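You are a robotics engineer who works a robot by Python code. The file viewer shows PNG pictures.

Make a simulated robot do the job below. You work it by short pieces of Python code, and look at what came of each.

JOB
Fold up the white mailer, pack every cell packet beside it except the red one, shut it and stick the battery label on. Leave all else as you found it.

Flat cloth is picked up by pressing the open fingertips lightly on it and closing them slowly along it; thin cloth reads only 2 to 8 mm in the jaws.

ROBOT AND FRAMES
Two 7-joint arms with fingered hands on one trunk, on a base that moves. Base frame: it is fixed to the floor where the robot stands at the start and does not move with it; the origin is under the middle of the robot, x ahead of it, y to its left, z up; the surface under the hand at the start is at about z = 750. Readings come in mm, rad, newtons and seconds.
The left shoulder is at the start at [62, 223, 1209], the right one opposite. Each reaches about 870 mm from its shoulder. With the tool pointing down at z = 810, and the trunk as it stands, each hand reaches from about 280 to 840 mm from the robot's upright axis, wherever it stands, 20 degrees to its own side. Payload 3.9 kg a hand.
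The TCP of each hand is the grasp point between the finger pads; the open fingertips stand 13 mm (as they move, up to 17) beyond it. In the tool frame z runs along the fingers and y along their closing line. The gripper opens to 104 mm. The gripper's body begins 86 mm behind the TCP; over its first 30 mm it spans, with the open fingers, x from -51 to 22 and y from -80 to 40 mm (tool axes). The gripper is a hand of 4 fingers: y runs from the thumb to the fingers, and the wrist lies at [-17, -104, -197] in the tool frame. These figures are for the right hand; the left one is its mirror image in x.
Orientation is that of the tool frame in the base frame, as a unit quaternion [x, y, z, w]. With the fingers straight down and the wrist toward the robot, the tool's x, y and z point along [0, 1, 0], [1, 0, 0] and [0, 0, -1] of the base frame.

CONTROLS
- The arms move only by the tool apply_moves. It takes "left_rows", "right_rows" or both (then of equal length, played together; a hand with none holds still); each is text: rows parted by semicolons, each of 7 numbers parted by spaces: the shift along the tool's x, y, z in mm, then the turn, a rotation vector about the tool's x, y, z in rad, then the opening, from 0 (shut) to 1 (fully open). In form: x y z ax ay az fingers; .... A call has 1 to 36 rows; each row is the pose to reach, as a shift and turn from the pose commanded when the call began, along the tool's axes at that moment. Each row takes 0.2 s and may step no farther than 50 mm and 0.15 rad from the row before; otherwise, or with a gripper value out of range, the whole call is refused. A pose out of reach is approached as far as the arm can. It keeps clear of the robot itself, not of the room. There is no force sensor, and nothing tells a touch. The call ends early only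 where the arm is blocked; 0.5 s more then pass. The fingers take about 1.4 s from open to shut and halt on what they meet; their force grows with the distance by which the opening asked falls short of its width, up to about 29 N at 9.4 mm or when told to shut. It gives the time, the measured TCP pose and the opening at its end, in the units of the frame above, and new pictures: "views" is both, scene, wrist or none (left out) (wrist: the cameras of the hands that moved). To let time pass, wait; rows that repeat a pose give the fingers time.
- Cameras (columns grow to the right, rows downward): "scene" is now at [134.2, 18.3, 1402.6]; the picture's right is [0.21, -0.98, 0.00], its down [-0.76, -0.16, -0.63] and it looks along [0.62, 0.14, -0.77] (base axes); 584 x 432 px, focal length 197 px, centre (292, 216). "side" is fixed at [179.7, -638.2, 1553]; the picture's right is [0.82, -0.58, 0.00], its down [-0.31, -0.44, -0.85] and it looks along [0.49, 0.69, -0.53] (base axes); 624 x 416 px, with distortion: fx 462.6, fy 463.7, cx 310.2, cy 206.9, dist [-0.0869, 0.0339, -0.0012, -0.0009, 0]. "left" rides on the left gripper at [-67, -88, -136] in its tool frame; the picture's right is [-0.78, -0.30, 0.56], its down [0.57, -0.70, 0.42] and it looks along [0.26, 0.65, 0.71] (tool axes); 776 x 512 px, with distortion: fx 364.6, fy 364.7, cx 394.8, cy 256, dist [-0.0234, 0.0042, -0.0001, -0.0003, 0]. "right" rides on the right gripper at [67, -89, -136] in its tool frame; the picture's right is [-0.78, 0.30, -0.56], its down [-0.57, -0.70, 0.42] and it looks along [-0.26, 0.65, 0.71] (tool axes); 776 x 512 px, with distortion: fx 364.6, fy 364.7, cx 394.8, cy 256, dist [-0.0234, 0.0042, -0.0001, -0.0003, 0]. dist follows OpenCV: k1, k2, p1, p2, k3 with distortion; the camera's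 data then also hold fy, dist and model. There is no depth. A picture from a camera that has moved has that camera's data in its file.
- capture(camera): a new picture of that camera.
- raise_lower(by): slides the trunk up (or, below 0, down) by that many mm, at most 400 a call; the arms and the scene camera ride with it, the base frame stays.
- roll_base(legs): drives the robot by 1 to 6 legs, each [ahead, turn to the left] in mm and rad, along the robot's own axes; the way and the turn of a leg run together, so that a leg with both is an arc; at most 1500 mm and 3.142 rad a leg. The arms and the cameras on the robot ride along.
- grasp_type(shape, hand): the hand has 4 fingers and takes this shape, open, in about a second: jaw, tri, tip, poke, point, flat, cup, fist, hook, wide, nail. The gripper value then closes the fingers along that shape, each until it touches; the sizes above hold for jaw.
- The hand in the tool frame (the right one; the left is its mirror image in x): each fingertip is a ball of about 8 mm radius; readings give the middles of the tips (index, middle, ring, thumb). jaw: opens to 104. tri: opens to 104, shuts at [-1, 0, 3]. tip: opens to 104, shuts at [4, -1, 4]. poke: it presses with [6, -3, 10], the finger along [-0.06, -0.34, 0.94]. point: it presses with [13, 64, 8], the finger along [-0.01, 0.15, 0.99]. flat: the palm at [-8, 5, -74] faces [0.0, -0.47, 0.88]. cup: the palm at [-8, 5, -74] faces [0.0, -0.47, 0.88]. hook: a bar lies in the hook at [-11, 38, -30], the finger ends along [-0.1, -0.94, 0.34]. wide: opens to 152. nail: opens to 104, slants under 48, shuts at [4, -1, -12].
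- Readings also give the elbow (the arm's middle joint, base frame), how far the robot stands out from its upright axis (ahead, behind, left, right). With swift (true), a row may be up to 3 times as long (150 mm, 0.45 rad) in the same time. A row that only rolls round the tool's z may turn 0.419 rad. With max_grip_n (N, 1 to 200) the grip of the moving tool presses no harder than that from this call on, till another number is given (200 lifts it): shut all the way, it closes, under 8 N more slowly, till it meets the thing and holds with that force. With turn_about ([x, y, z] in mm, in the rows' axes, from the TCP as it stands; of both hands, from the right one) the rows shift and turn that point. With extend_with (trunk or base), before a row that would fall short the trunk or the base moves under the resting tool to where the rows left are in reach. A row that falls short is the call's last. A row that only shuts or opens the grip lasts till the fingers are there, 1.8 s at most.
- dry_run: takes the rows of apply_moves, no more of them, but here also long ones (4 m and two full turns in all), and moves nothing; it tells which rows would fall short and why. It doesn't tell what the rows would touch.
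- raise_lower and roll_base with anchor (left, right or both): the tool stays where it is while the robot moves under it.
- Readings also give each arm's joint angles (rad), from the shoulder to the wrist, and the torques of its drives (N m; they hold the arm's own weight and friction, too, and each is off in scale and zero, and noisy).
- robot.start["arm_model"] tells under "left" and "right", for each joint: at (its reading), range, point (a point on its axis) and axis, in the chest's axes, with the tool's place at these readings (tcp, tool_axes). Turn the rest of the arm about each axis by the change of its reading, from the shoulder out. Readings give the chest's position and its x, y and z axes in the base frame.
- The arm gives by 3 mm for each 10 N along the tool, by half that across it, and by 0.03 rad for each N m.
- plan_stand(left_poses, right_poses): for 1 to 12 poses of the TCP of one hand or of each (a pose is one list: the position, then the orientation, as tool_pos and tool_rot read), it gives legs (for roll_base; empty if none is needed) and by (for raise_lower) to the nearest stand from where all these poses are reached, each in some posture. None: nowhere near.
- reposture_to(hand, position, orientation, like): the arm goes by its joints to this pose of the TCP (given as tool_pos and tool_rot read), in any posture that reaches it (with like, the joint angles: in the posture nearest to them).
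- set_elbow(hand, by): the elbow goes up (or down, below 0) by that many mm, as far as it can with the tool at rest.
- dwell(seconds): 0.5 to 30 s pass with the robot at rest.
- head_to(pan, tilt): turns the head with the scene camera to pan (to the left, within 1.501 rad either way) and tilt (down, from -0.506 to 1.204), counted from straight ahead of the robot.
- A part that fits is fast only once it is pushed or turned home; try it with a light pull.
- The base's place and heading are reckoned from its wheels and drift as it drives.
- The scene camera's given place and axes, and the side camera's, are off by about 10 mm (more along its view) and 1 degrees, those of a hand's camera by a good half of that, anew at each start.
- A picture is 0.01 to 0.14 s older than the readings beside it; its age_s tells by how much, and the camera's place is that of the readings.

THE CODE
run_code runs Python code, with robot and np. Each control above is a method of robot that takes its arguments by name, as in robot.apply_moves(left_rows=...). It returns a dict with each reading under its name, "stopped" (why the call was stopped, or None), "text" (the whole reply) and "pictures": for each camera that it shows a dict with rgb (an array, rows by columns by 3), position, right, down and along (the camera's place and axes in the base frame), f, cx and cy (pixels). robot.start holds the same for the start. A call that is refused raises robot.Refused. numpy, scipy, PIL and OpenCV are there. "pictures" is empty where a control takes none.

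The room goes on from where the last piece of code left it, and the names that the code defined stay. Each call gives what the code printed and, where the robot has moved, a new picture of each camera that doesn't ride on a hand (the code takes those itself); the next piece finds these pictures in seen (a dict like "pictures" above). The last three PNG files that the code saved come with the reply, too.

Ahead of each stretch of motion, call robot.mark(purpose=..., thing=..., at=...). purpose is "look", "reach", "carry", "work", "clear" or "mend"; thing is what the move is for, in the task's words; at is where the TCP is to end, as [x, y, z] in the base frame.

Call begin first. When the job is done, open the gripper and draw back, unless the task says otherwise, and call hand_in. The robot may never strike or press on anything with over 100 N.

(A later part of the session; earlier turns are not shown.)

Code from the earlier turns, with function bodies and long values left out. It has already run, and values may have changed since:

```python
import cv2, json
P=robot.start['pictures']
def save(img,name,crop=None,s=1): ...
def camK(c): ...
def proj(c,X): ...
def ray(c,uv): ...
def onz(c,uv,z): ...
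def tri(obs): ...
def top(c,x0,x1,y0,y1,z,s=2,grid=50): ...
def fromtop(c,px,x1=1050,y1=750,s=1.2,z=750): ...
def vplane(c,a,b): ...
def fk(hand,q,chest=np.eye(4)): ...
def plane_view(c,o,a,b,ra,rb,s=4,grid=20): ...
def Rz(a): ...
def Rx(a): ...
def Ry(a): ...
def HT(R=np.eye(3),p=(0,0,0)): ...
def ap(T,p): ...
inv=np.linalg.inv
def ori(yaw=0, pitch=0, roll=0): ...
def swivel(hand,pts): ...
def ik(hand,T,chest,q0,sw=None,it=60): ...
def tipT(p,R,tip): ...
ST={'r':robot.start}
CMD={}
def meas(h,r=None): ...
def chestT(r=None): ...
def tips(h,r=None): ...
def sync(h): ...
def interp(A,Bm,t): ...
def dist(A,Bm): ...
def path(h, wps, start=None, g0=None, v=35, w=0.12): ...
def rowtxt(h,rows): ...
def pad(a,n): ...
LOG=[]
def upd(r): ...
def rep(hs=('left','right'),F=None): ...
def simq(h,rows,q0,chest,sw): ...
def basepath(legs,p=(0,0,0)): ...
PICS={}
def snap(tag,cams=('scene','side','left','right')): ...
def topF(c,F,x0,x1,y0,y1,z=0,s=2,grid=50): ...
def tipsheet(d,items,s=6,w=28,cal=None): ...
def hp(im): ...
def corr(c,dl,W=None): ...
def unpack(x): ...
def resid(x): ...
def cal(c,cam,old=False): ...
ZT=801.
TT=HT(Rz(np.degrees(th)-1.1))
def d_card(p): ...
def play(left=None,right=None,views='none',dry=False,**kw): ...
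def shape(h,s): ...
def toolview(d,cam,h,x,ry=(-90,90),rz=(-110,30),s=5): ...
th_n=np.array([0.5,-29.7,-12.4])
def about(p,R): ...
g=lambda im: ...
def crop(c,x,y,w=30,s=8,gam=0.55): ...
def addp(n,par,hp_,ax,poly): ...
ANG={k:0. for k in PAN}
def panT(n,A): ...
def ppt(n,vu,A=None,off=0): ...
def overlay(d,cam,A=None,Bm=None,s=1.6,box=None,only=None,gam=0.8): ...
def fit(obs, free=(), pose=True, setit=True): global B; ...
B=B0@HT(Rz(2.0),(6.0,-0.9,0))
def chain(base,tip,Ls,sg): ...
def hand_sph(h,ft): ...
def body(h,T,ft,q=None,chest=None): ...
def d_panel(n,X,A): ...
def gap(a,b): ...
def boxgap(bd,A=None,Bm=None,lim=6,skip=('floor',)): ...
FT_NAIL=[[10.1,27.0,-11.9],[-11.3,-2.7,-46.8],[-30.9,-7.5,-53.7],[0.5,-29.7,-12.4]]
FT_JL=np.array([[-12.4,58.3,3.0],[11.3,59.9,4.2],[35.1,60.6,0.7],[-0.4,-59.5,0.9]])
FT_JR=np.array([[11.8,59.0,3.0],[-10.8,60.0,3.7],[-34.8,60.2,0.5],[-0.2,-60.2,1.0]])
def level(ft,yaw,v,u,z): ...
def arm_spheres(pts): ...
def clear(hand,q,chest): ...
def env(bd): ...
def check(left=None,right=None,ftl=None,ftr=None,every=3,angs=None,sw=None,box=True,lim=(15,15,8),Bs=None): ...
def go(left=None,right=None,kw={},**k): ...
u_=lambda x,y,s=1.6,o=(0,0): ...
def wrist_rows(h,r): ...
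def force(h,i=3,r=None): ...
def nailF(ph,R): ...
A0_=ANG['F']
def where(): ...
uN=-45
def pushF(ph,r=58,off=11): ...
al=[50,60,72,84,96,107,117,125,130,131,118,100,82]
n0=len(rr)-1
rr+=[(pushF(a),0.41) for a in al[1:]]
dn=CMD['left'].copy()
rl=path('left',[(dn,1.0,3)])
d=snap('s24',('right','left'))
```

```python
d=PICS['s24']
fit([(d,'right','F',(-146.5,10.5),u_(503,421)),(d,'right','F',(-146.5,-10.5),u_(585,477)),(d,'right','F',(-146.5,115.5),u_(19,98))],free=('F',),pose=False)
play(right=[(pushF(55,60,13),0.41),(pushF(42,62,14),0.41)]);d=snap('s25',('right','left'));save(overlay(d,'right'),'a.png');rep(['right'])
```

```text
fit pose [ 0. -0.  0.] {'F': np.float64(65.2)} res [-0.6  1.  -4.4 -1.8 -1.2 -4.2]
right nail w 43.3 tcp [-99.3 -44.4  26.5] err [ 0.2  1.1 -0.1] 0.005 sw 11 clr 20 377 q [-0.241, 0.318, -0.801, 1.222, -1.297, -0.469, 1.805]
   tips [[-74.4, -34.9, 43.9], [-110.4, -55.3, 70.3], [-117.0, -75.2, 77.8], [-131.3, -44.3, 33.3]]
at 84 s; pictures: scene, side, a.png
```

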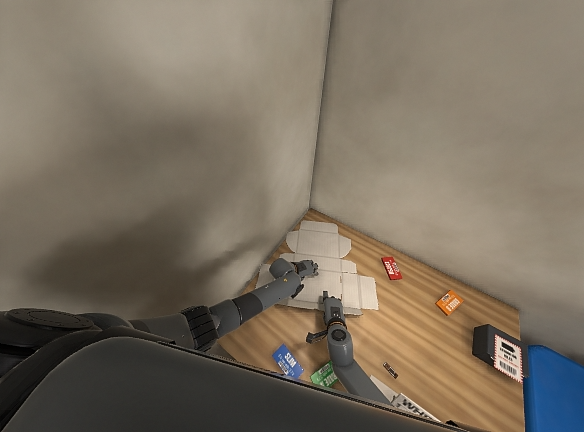

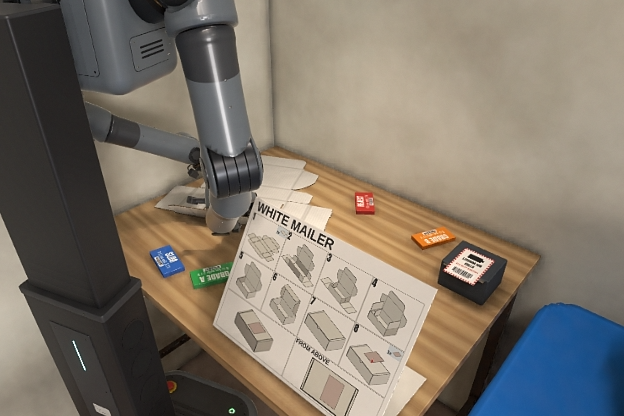

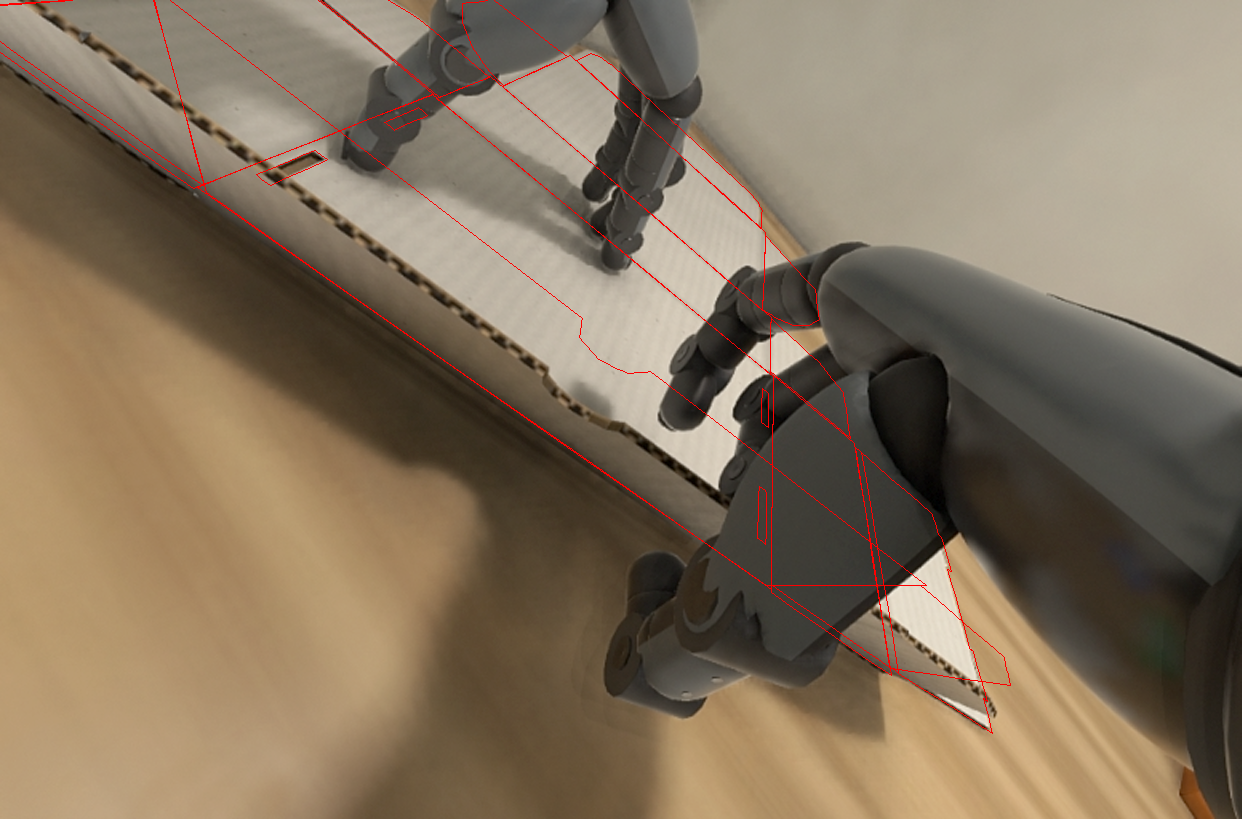

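```python
d=PICS['s25']
fit([(d,'right','F',(-146.5,10.5),u_(546,371)),(d,'right','F',(-146.5,-10.5),u_(625,428)),(d,'right','F',(-146.5,115.5),u_(86,36))],free=('F',),pose=False)
print(boxgap(body('right',meas('right'),ST['r']['right_fingertips']),lim=30))
save(overlay(d,'left'),'a.png')
d2=snap('s25b',('right',));print(np.abs(d2['right']['rgb'].astype(int)-d['right']['rgb']).mean(),d['right']['age_s'])
```

```text
fit pose [ 0. -0.  0.] {'F': np.float64(52.3)} res [-0.2 -0.2 -3.9 -2.4 -2.8 -3.4]
{'F': (-0.7, 'r2')}
1.4869531585588487 0.118
at 86 s; pictures: a.png
```

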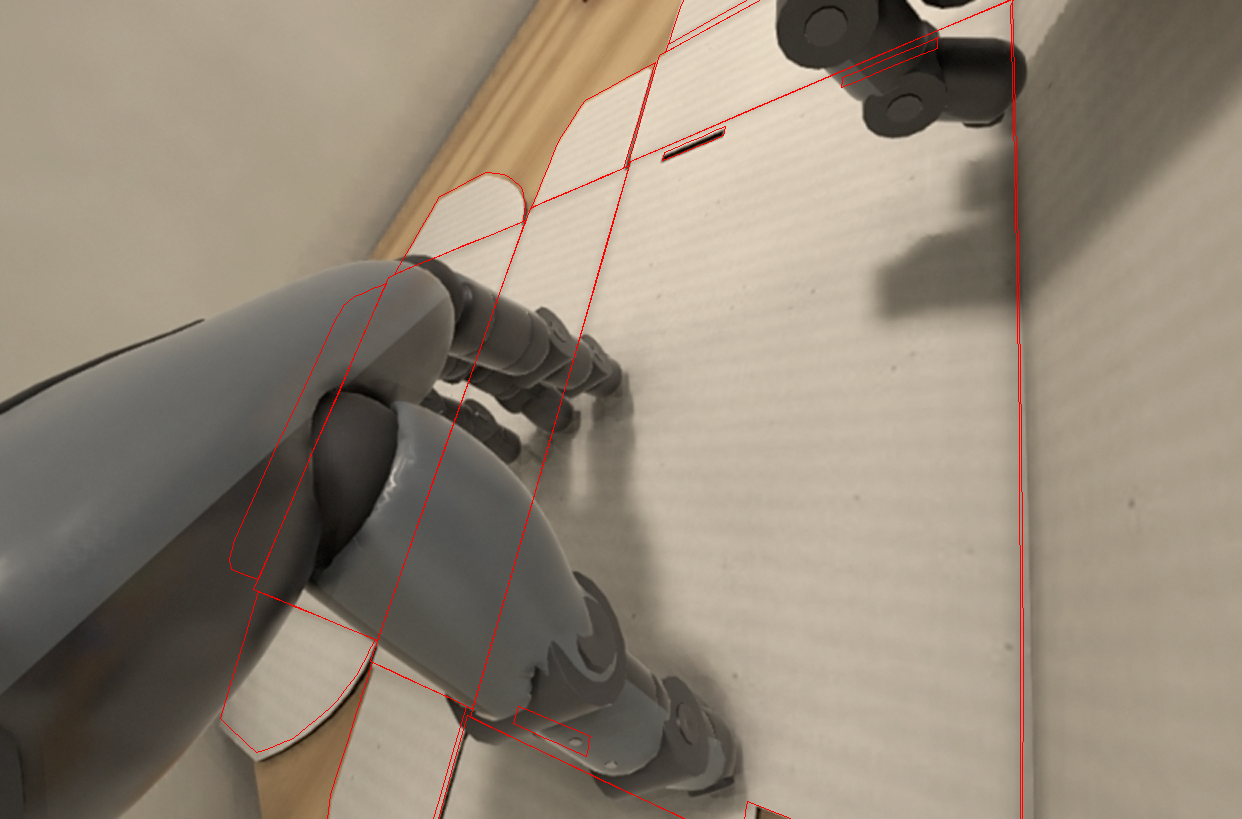

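```python
uN=-62
robot.mark(purpose='work',thing='front wall of the mailer',at=ap(B,(10,-62,8)).round().tolist())
Lh=lambda z:B@level(FT_JL,-58,48,50,z)
up=CMD['left'].copy();up[2,3]+=20
rl=path('left',[(up,1.0,10),(Lh(18),1.0,15),(Lh(1),1.0,6)])
al=[45,50,56,62,68,76,86,98,110,122,133,143]
rr=[(pushF(a,57),0.41) for a in al]
rr[0]=(interp(CMD['right'],rr[0][0],0.7),0.41)
more=[(pushF(a,57),0.41) for a in (152,160,167,173)]
if check(rl,rr+more,FT_JL,FT_NAIL,every=4,angs=[{'F':a} for a in al+[152,160,167,173]]) and 'every row' in play(rl,rr+more,dry=True)['text']:
    play(rl,rr);rep(['right']);print(force('right'));d=snap('s26',('right',));save(overlay(d,'right',dict(ANG,F=143)),'a.png')
    e=meas('right')[:3,3]-CMD['right'][:3,3]
    if np.linalg.norm(e)<4:
        play(right=more[:2]);rep(['right']);print(force('right'))
        e=meas('right')[:3,3]-CMD['right'][:3,3]
        if np.linalg.norm(e)<4: play(right=more[2:]);rep(['right']);print(force('right'))
    d=snap('s27',('right','left'));save(overlay(d,'right',dict(ANG,F=173)),'b.png');print(ST['r']['clock'])
```

```text
BAD  0 hh(81, palm, i1) | l e0 sw16 j6 -0.4 j7 -0.3 env(345, 67, -0.5) {K: (2.1, rT)} | r e0 sw15 j6 -0.4 j7 1.8 env(14, 325, 25.6) {F: (2.4, tT)}
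 3 hh(87, palm, i1) | l e0 sw27 j6 -0.4 j7 -0.4 env(368, 48, 9.5) {} | r e0 sw16 j6 -0.5 j7 1.5 env(16, 322, 38.7) {F: (0.5, tT)}
 7 hh(62, palm, i1) | l e0 sw27 j6 -0.3 j7 -0.5 env(371, 56, -7.5) {K: (-9.0, mT)} | r e0 sw22 j6 -0.6 j7 1.3 env(26, 306, 51.5) {F: (0.5, tT)}
11 hh(43, i0, i1) | l e0 sw27 j6 -0.3 j7 -0.5 env(371, 56, -7.5) {K: (-9.0, mT)} | r e0 sw23 j6 -0.5 j7 1.3 env(35, 288, 36.6) {F: (0.5, tT)}
15 hh(34, i1, i1) | l e0 sw27 j6 -0.3 j7 -0.5 env(371, 56, -7.5) {K: (-9.0, mT)} | r e0 sw21 j6 -0.4 j7 1.4 env(42, 281, 11.4) {F: (0.5, tT)}
at 86 s; pictures: none, as the robot has not moved
```

```python
if 'every row' in play(rl,rr+more,dry=True)['text']:
    play(rl,rr);rep(['right']);print(force('right'));d=snap('s26',('right',))
    e=meas('right')[:3,3]-CMD['right'][:3,3]
    if np.linalg.norm(e)<4:
        play(right=more[:2]);rep(['right']);print(force('right'))
        e=meas('right')[:3,3]-CMD['right'][:3,3]
        if np.linalg.norm(e)<4: play(right=more[2:]);rep(['right']);print(force('right'))
    d=snap('s27',('right','left'));save(overlay(PICS['s26'],'right',dict(ANG,F=143)),'a.png');save(overlay(d,'right',dict(ANG,F=173)),'b.png');print(ST['r']['clock'])
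```

```text
DRY 16 ['every row is in reach']
right nail w 43.3 tcp [ -8.2 -62.2  36.5] err [-2.1  0.3  1.7] 0.003 sw 22 clr 32 343 q [-0.002, 0.272, -0.81, 1.168, -0.63, -0.524, 1.269]
   tips [[18.6, -52.7, 50.8], [-13.8, -73.2, 81.3], [-19.5, -93.1, 89.5], [-38.0, -62.0, 47.7]]
[1.5 0.5 0.8]
right nail w 44.0 tcp [ -1.3 -60.6  31.4] err [-6.1  1.9  9.9] 0.006 sw 22 clr 34 340 q [0.038, 0.246, -0.805, 1.096, -0.618, -0.497, 1.271]
   tips [[25.6, -51.2, 45.5], [-6.7, -71.8, 76.2], [-12.3, -91.7, 84.4], [-31.9, -60.7, 43.7]]
[-8.5  2.4 -3.9]
91.6
at 92 s; pictures: scene, side, a.png, b.png
```

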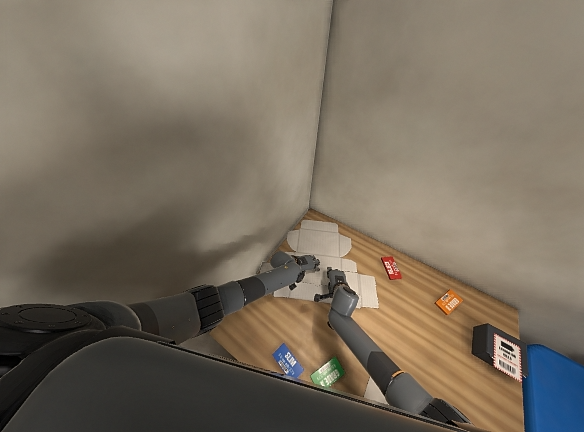

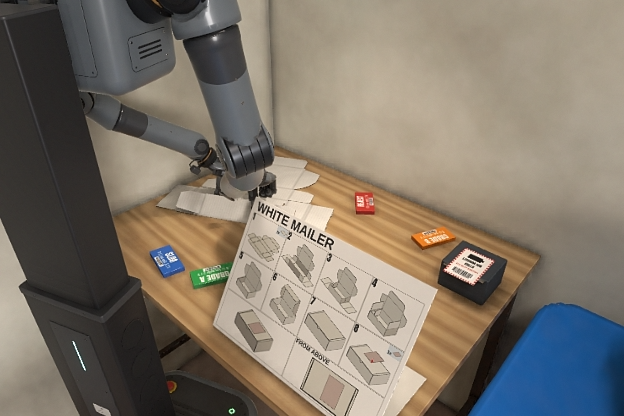

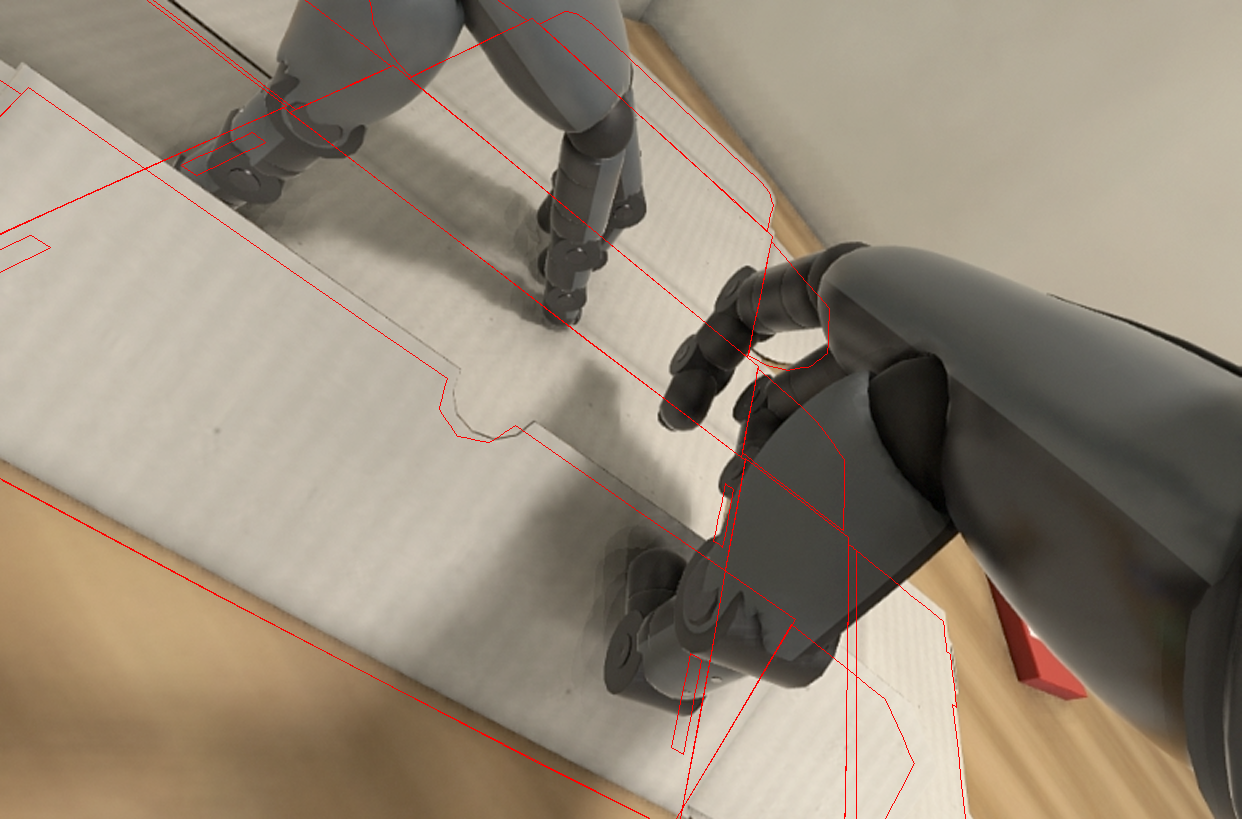

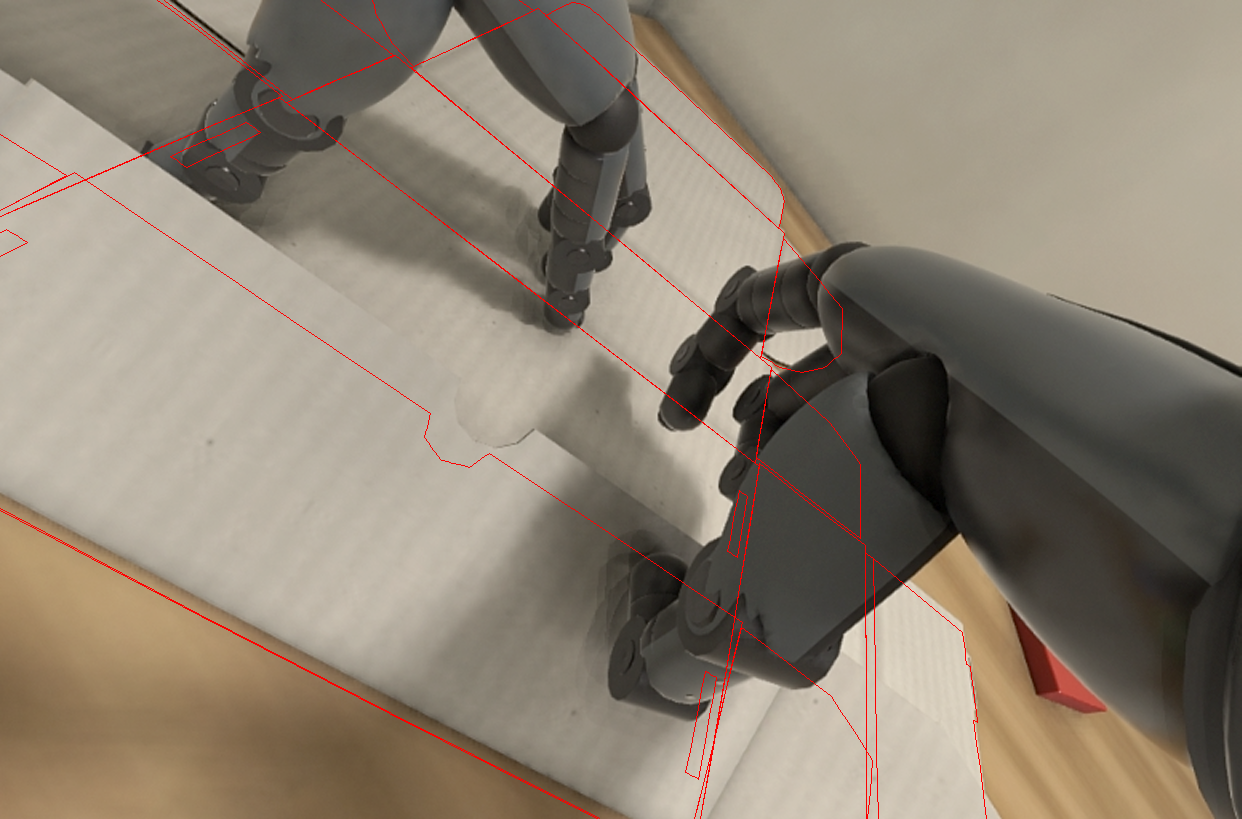

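```python
robot.mark(purpose='clear',thing='front wall of the mailer',at=ap(B,(-110,-62,85)).round().tolist())
Rq=ori(0,5,0)
rr=[(pushF(a,r),0.41) for a,r in ((140,57),(122,58),(104,60),(86,62),(72,64))]+[(B@tipT(p,Rq,th_n),0.41) for p in ((-125,uN,66),(-138,uN,80),(-142,uN,98))]
play(right=rr);rep(['right'])
d=snap('s28',('right','left'));save(overlay(d,'right',dict(ANG,F=65)),'a.png')
```

```text
right nail w 42.8 tcp [-114.   -61.2   89.6] err [-2.6  1.3  1.4] 0.003 sw 14 clr 35 392 q [-0.342, 0.433, -0.819, 1.625, -0.749, -0.634, 1.243]
   tips [[-87.4, -51.8, 104.3], [-120.3, -72.0, 134.3], [-126.2, -91.9, 142.5], [-144.8, -60.3, 98.9]]
at 94 s; pictures: scene, side, a.png
```

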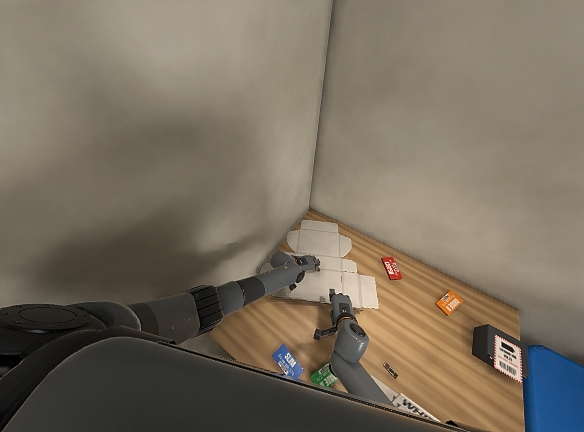

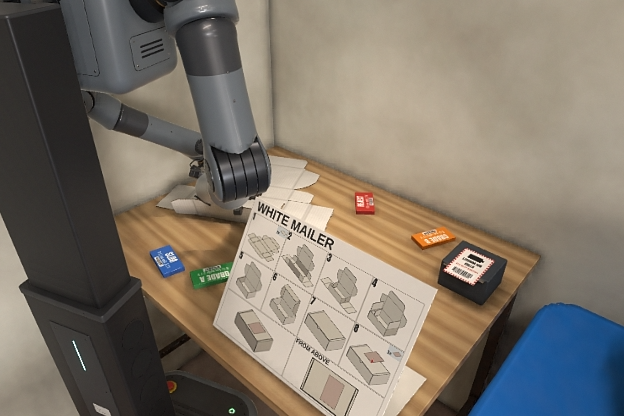

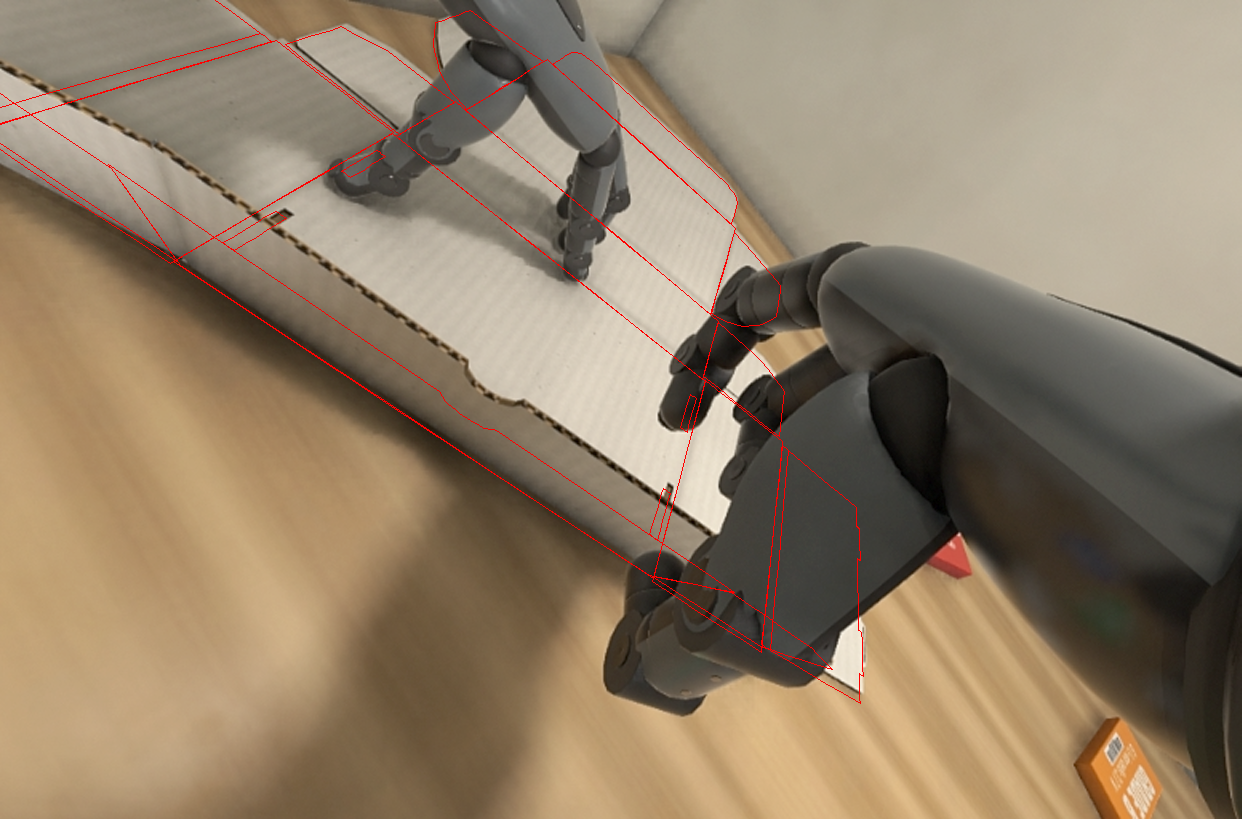

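```python
d=PICS['s28'];ANG['F']=75
fit([(d,'right','F',(-146.5,10.5),u_(467,362)),(d,'right','F',(-146.5,-10.5),u_(525,402)),(d,'right','F',(-146.5,115.5),u_(160,145))],free=('F',),pose=False)
Fs=ANG['F']
for t,pp in (('s26',((461,369),(534,421),(24,63))),('s27',((460,378),(536,430),(32,80)))):
    ANG['F']=140;dd=PICS[t];fit([(dd,'right','F',(-146.5,10.5),u_(*pp[0])),(dd,'right','F',(-146.5,-10.5),u_(*pp[1])),(dd,'right','F',(-146.5,115.5),u_(*pp[2]))],free=('F',),pose=False,setit=False)
ANG['F']=Fs;rep(['left']);print(ST['r']['left_fingertips'],[ (r['clock']) for r in LOG[-6:]])
```

```text
fit pose [ 0. -0.  0.] {'F': np.float64(76.5)} res [-1.3 -2.5 -4.1 -3.8 -6.  -6.6]
fit pose [ 0. -0. -0.] {'F': np.float64(139.8)} res [ -9.2   5.6 -11.1   3.3  -6.1   8.9]
fit pose [ 0. -0. -0.] {'F': np.float64(148.5)} res [ -7.2   4.3 -11.2   1.9  -7.4   4.2]
left jaw w 99.7 tcp [50.4 50.3 10.9] err [2.4 0.3 7.6] 0.031 sw 28 clr 405 47 q [0.365, 0.127, -0.885, 0.85, 0.709, -0.328, -0.461]
   tips [[71.6, -5.8, 11.5], [92.0, 5.2, 10.3], [112.0, 18.1, 15.4], [16.3, 104.4, 9.9]]
[[-12.0, 58.7, 1.9], [11.1, 60.2, 4.4], [35.1, 60.1, 0.6], [0.0, -63.9, -2.4]] [78.6, 79.9, 83.3, 90.7, 91.6, 93.6]
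at 94 s; pictures: none, as the robot has not moved
```

```python
robot.mark(purpose='reach',thing='lid and back wall of the mailer',at=[800,200,900])
r=shape('right','flat');FT_FR=np.array(r['right_fingertips'])
d=snap('s29',('right','left'));save(np.vstack([g(d['right']['rgb']),g(d['left']['rgb'])]),'a.png',None,1.1)
print(gap(body('left',meas('left'),r['left_fingertips']),body('right',meas('right'),FT_FR)))
```

```text
right flat [[15.8, 91.5, -20.7], [-11.1, 99.0, -13.0], [-38.6, 91.0, -17.6], [47.1, 52.3, -45.1]] 95.8
(77, 'cam', 'tT')
at 94 s; pictures: scene, side, a.png
```

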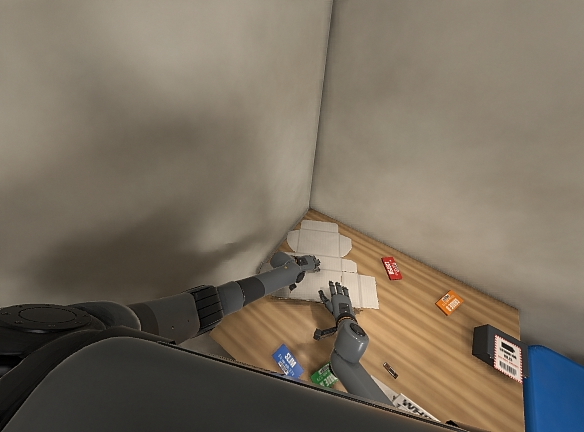

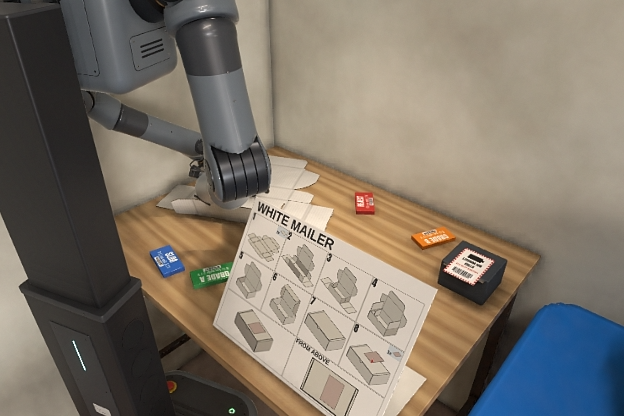

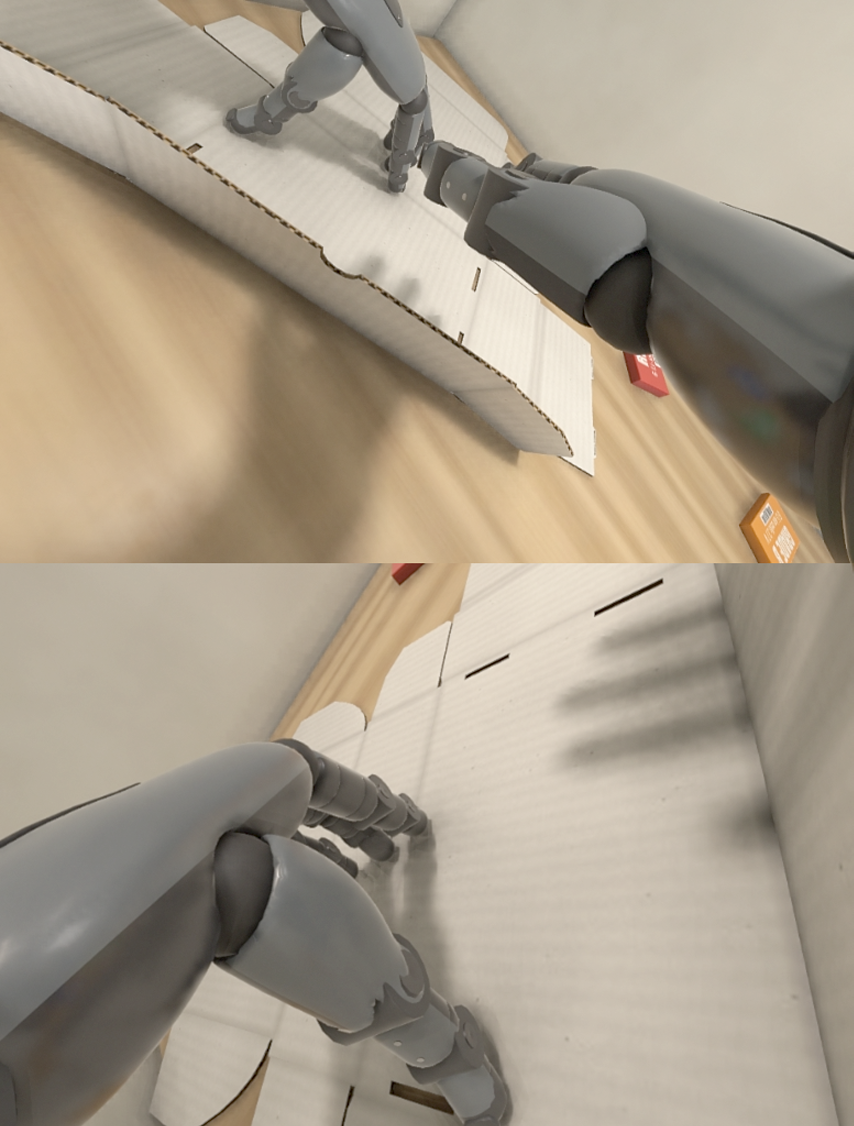

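```python
Bt=TT@HT(Rz(8),(668,262,ZT))
th_f=FT_FR[3]
def jawft(h):
    F1=FT_JL if h=='left' else FT_JR
    F3=np.array([[-8.7,23.4,4.2],[10.9,23.4,3.7],[31.6,23.3,-0.1],[-1.5,-24.1,2.6]]);F0=np.array([[-7,8,4],[11,8,4],[30,8,0],[0,-9,3.]])
    if h=='right': F3=F3*[-1,1,1];F0=F0*[-1,1,1]
    return lambda g_: F0+(F3-F0)*g_/0.3 if g_<0.3 else F3+(F1-F3)*(g_-0.3)/0.7
def onwall(r,u,ang,yaw=0):
    p=np.radians(ang);return HT(ori(yaw,90-ang),(-75.5-r*np.cos(p)-1.0*np.sin(p),u,2+r*np.sin(p)))
Rpark=Bt@tipT((150,-215,85),ori(52,0),th_f)
rr=path('right',[(interp(CMD['right'],Rpark,0.5)@HT(p=(0,0,-25)),1),(Rpark,1)],v=30)
up=CMD['left'].copy();up[2,3]+=45
rl=path('left',[(up,1.0,22),(B@HT(ori(-25,5),(-25,20,105)),0.8,30),(B@onwall(100,-40,76),0.55,30),(B@onwall(42,-42,76),0.5,20)])
check(rl,rr,jawft('left'),FT_FR,every=2)
play(rl,rr,dry=True)
```

```text
1 hh(97, i0, iT) | l e0 sw27 j6 -0.4 j7 -0.4 env(365, 43, 22.5) {} | r e0 sw38 j6 -0.5 j7 1.1 env(24, 318, 100.5) {}
 3 hh(110, i1, iT) | l e0 sw17 j6 -0.5 j7 -0.2 env(336, 57, 47.9) {} | r e0 sw60 j6 -0.4 j7 1.0 env(53, 288, 99.1) {}
 5 hh(130, i2, iT) | l e0 sw-4 j6 -0.6 j7 0.1 env(283, 116, 69.1) {} | r e0 sw78 j6 -0.2 j7 1.0 env(88, 258, 87.7) {}
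 7 hh(159, i2, tT) | l e0 sw-27 j6 -0.6 j7 0.3 env(234, 118, 90.8) {} | r e0 sw92 j6 -0.0 j7 0.9 env(119, 229, 66.3) {}
 9 hh(180, i2, tT) | l e0 sw-50 j6 -0.4 j7 1.0 env(167, 120, 84.7) {} | r e0 sw103 j6 0.2 j7 0.9 env(148, 201, 44.9) {}
11 hh(146, cam, cam) | l e0 sw-48 j6 -0.6 j7 1.7 env(108, 120, 79.7) {} | r e0 sw103 j6 0.2 j7 0.9 env(148, 201, 44.9) {}
13 hh(139, cam, cam) | l e0 sw-41 j6 -0.7 j7 1.9 env(126, 118, 42.5) {} | r e0 sw103 j6 0.2 j7 0.9 env(148, 201, 44.9) {}
14 hh(138, cam, cam) | l e0 sw-36 j6 -0.7 j7 2.0 env(135, 117, 23.9) {} | r e0 sw103 j6 0.2 j7 0.9 env(148, 201, 44.9) {}
DRY 15 ['every row is in reach']
at 94 s; pictures: scene, side
```

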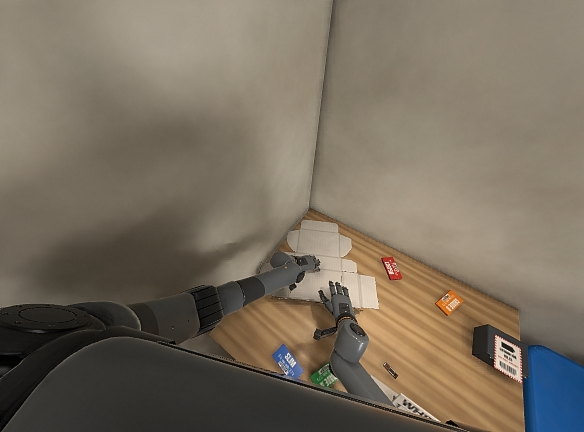

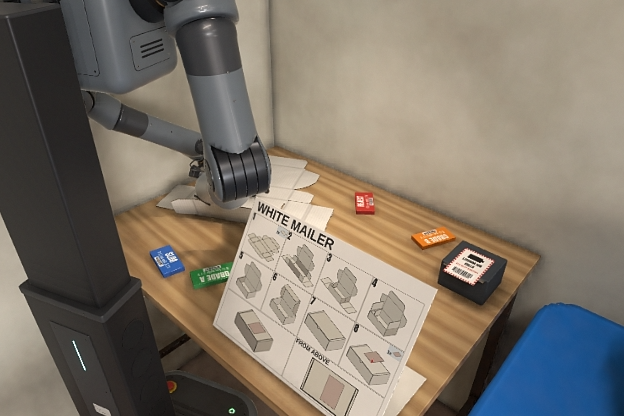

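```python
oks=[check(rl,rr,jawft('left'),FT_FR,every=0,sw={'left':a,'right':b},box=False,lim=(10,15,8)) for a,b in ((10,20),(25,40))]
print(oks)
if all(oks):
    robot.mark(purpose='reach',thing='front wall of the mailer',at=rl[-1][0][:3,3].round().tolist())
    play(rl,rr);rep();print(ST['r']['right_fingertips'],ST['r']['chest position'])
    d=snap('s30');save(overlay(d,'left'),'a.png');save(overlay(d,'right'),'b.png')
```

```text
[True, True]
left jaw w 52.5 tcp [-85.9 -41.2  41.8] err [ 0.8  0.8 -1. ] 0.002 sw 16 clr 144 110 q [0.202, -0.03, -1.45, 0.831, -0.82, -1.08, 2.073]
   tips [[-51.9, -52.1, 46.5], [-52.3, -30.2, 45.8], [-52.7, -9.8, 49.8], [-119.5, -41.7, 30.6]]
right flat w 95.8 tcp [ -38.2 -295.5   39.9] err [ 0.9 -2.4  0. ] 0.006 sw 102 clr 144 525 q [0.291, 0.942, -1.286, 1.096, -0.035, 0.218, 0.944]
   tips [[31.2, -228.3, 63.7], [55.7, -246.9, 58.7], [64.6, -274.3, 64.3], [-15.2, -229.5, 86.1]]
[[17.2, 95.0, -23.8], [-11.8, 105.1, -18.6], [-39.6, 97.3, -24.1], [41.8, 55.8, -46.4]] [287.4, 210.5, 1486.7]
at 100 s; pictures: scene, side, a.png, b.png
```

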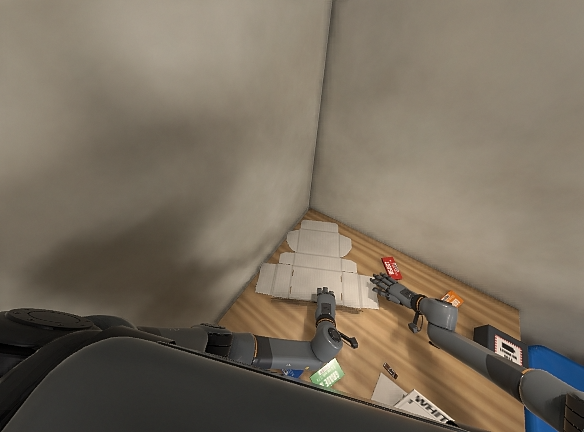

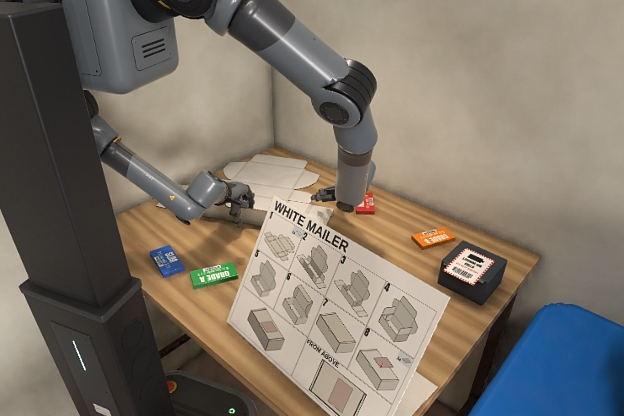

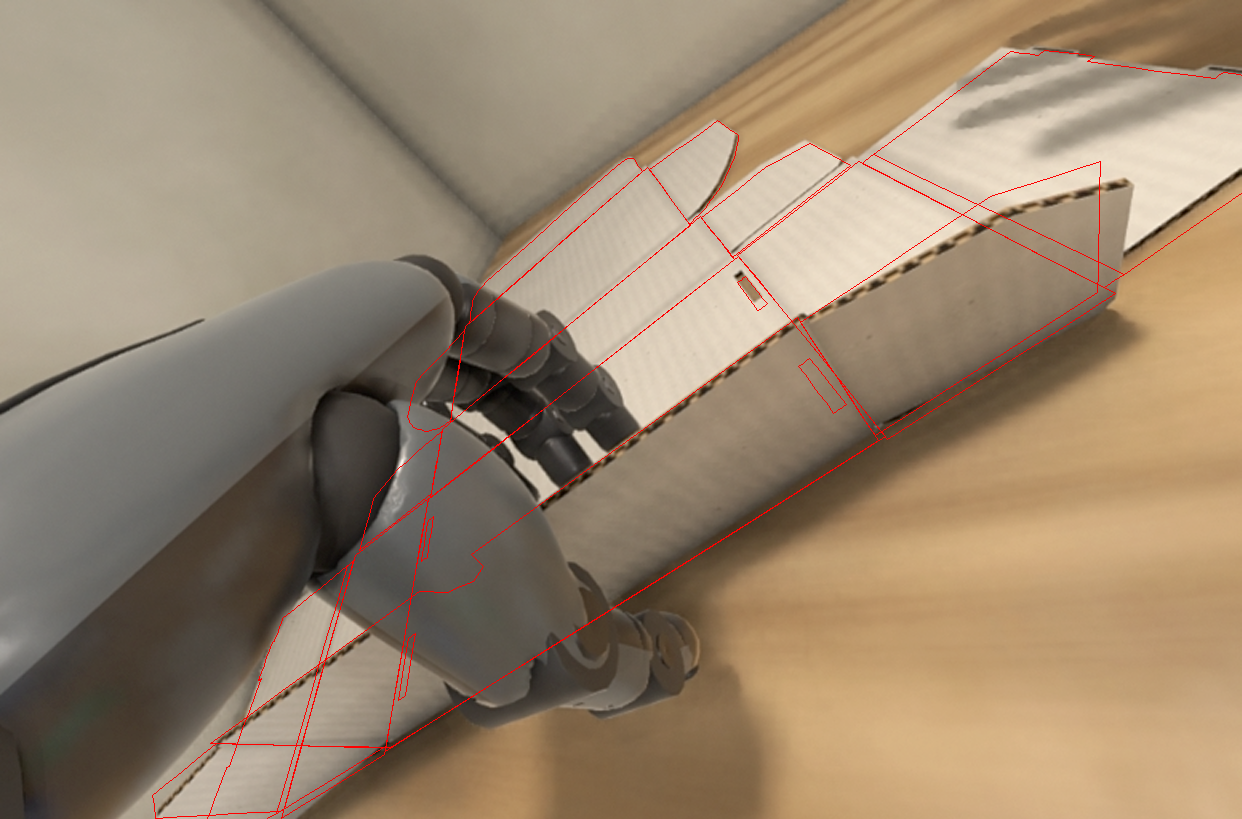

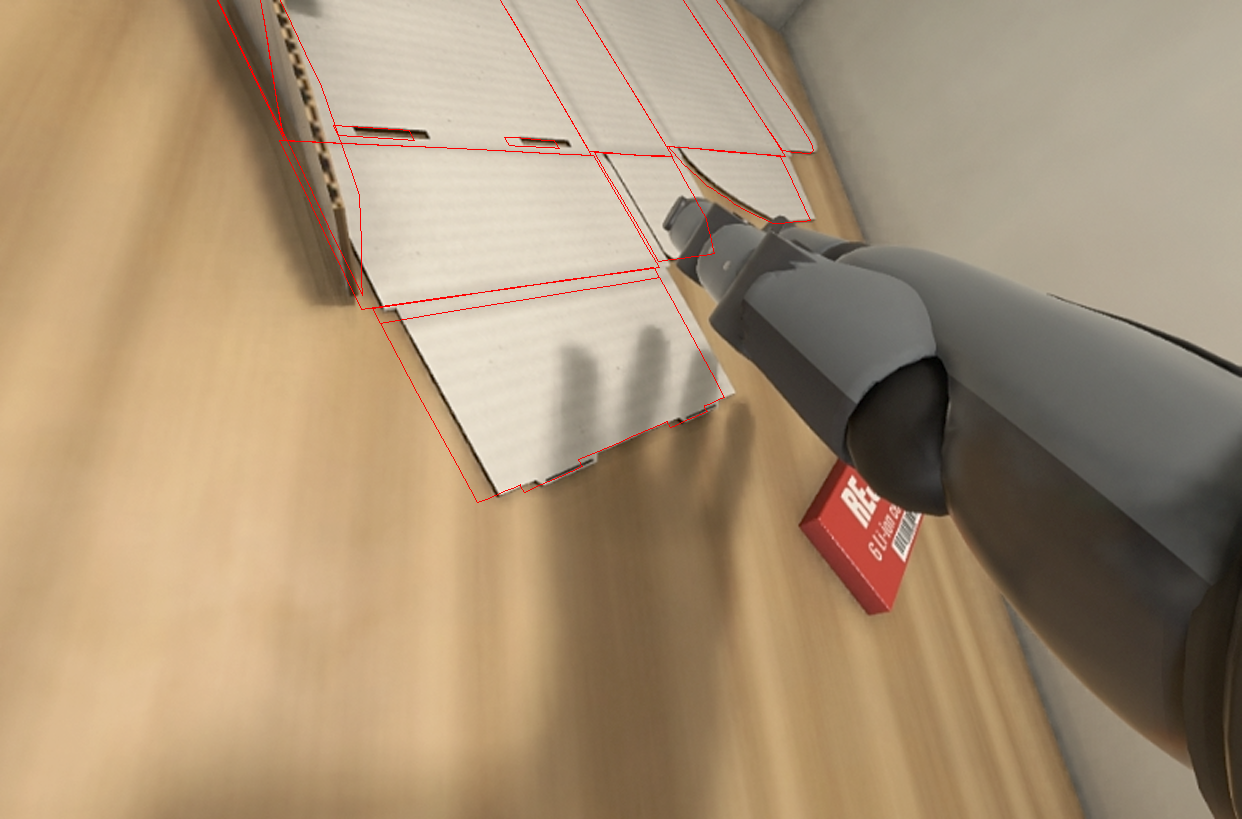

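```python
Dn=cal(d['side'],'side');D0=cal(P['side'],'side')
save(np.vstack([PICS['s20']['side']['rgb'][180:416,190:470],d['side']['rgb'][180:416,190:470]]),'a.png',None,3)
It=inv(TT)
for nm,a,b,z in (('TL',(255,197),(273,197),1065),('TR',(437.5,289.5),(450,293),1065),('BL',(212.5,326),(227,321),801)):
    print(nm,ap(It,onz(D0,[a],z)),ap(It,onz(Dn,[b],z)))
save(np.hstack([topF(cal(PICS[t]['scene'],'scene'),TT,400,750,-300,150,ZT,1.7) for t in ('s20','s30')]),'b.png')
```

```text
TL [[ 557.1  -34.  1065. ]] [[ 582.4  -61.2 1065. ]]
TR [[ 564.3 -453.1 1065. ]] [[ 570.4 -471.8 1065. ]]
BL [[410.6 -34.4 801. ]] [[441.9 -46.  801. ]]
at 100 s; pictures: a.png, b.png
```

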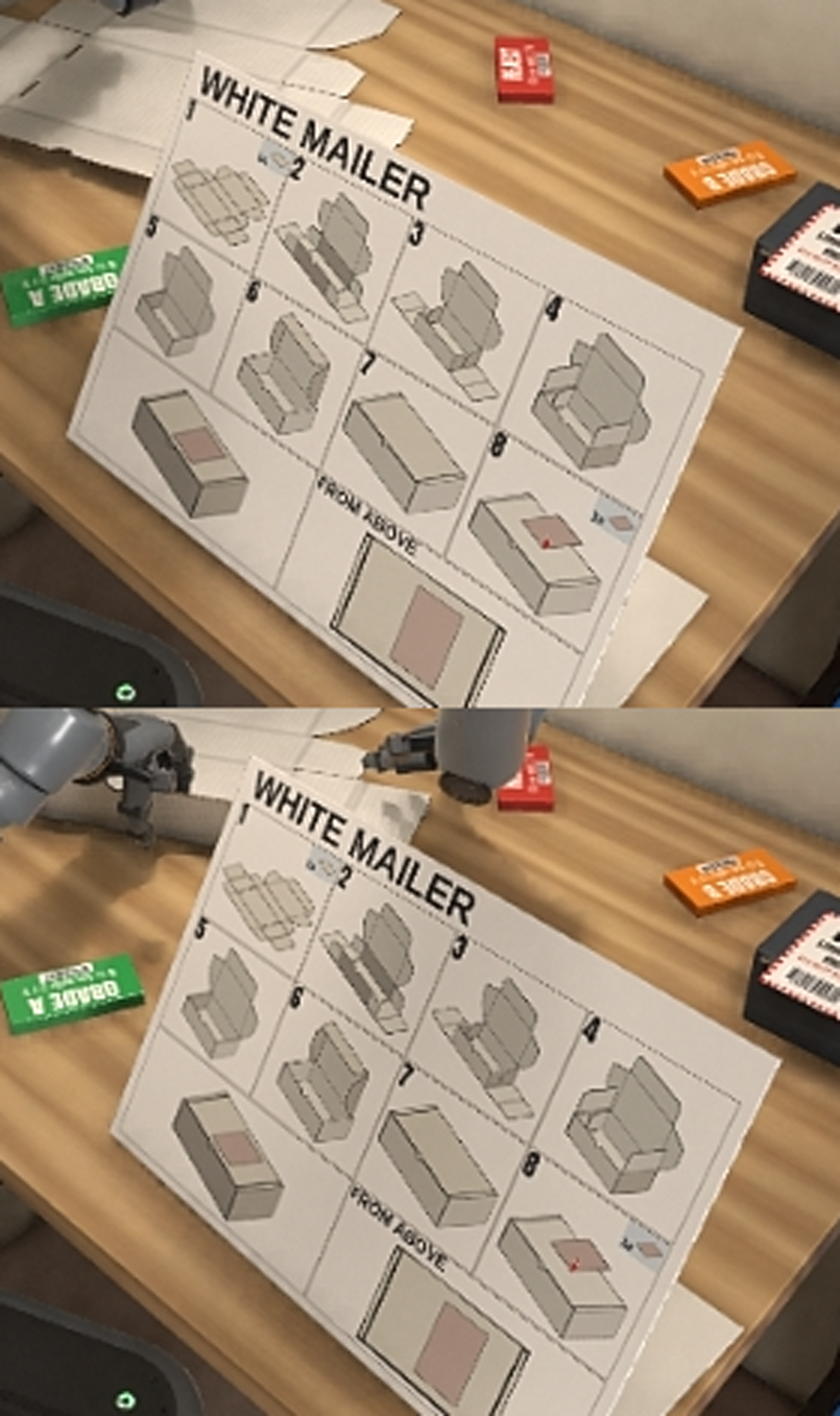

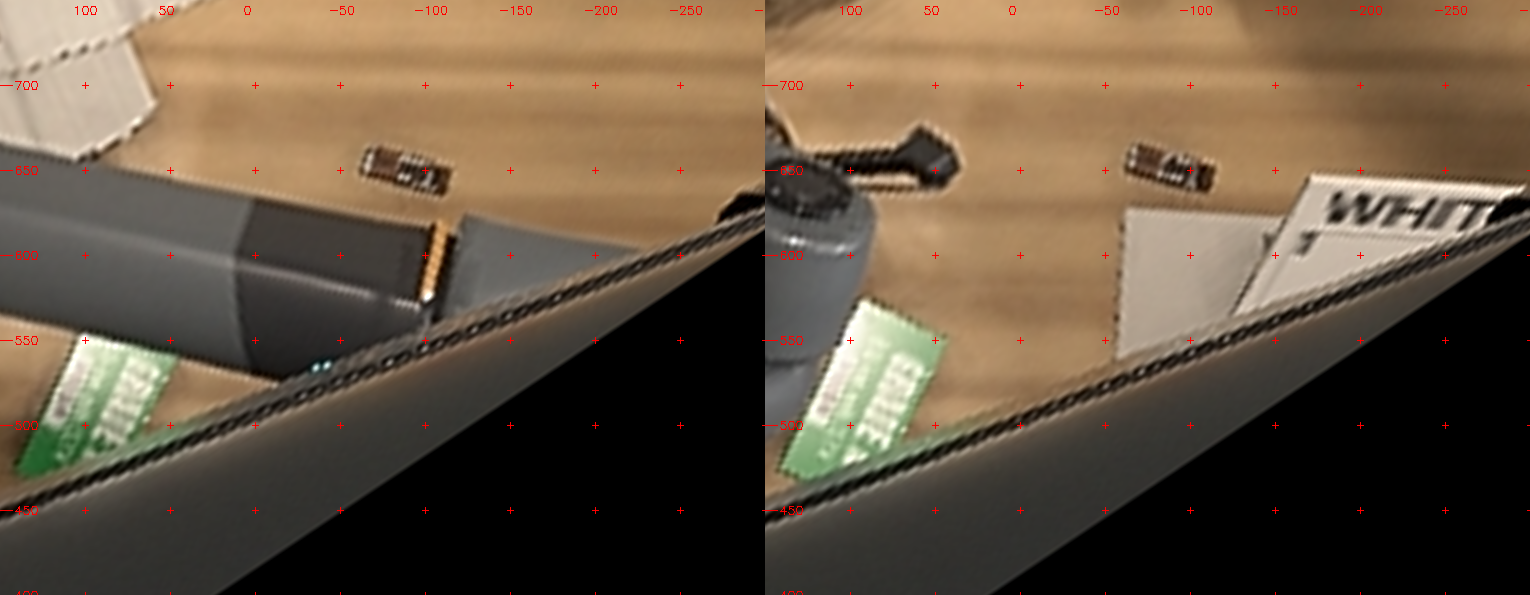

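```python
def drawbody(d,cam,h,s=2.5,box=None):
    r=d['r'];c=cal(d[cam],cam);bd=body(h,meas(h,r),r[h+'_fingertips'],r[h+'_joint angles'],chestT(r))
    im=cv2.resize(c['rgb'],None,fx=s,fy=s,interpolation=cv2.INTER_CUBIC)
    for S_,n in zip(*bd):
        if n not in('arm','cam','flange'): continue
        uv=proj(c,S_[:3]);dd=(S_[:3]-c['position'])@c['along']
        if dd>50: cv2.circle(im,tuple(((uv+.5)*s).astype(int).tolist()),int(S_[3]*c['f']/dd*s),(255,0,0),1)
    _,pts,ax=fk(h,r[h+'_joint angles'],chestT(r))
    a,b=proj(c,[pts[5],pts[5]+ax[5]*80]);cv2.line(im,tuple((a*s).astype(int).tolist()),tuple((b*s).astype(int).tolist()),(0,255,0),2)
    if box: im=im[int(box[1]*s):int(box[3]*s),int(box[0]*s):int(box[2]*s)]
    return im
save(np.hstack([drawbody(PICS['s30'],'side','right',2.6,(200,0,420,300)),drawbody(PICS['s2'],'side','right',2.6,(80,100,380,400))]),'a.png')
save(np.hstack([drawbody(PICS['s2'],'scene','right',3,(350,170,584,420)),drawbody(PICS['s2'],'scene','left',3,(120,170,340,420))]),'b.png')
```

```text
at 100 s; pictures: a.png, b.png
```

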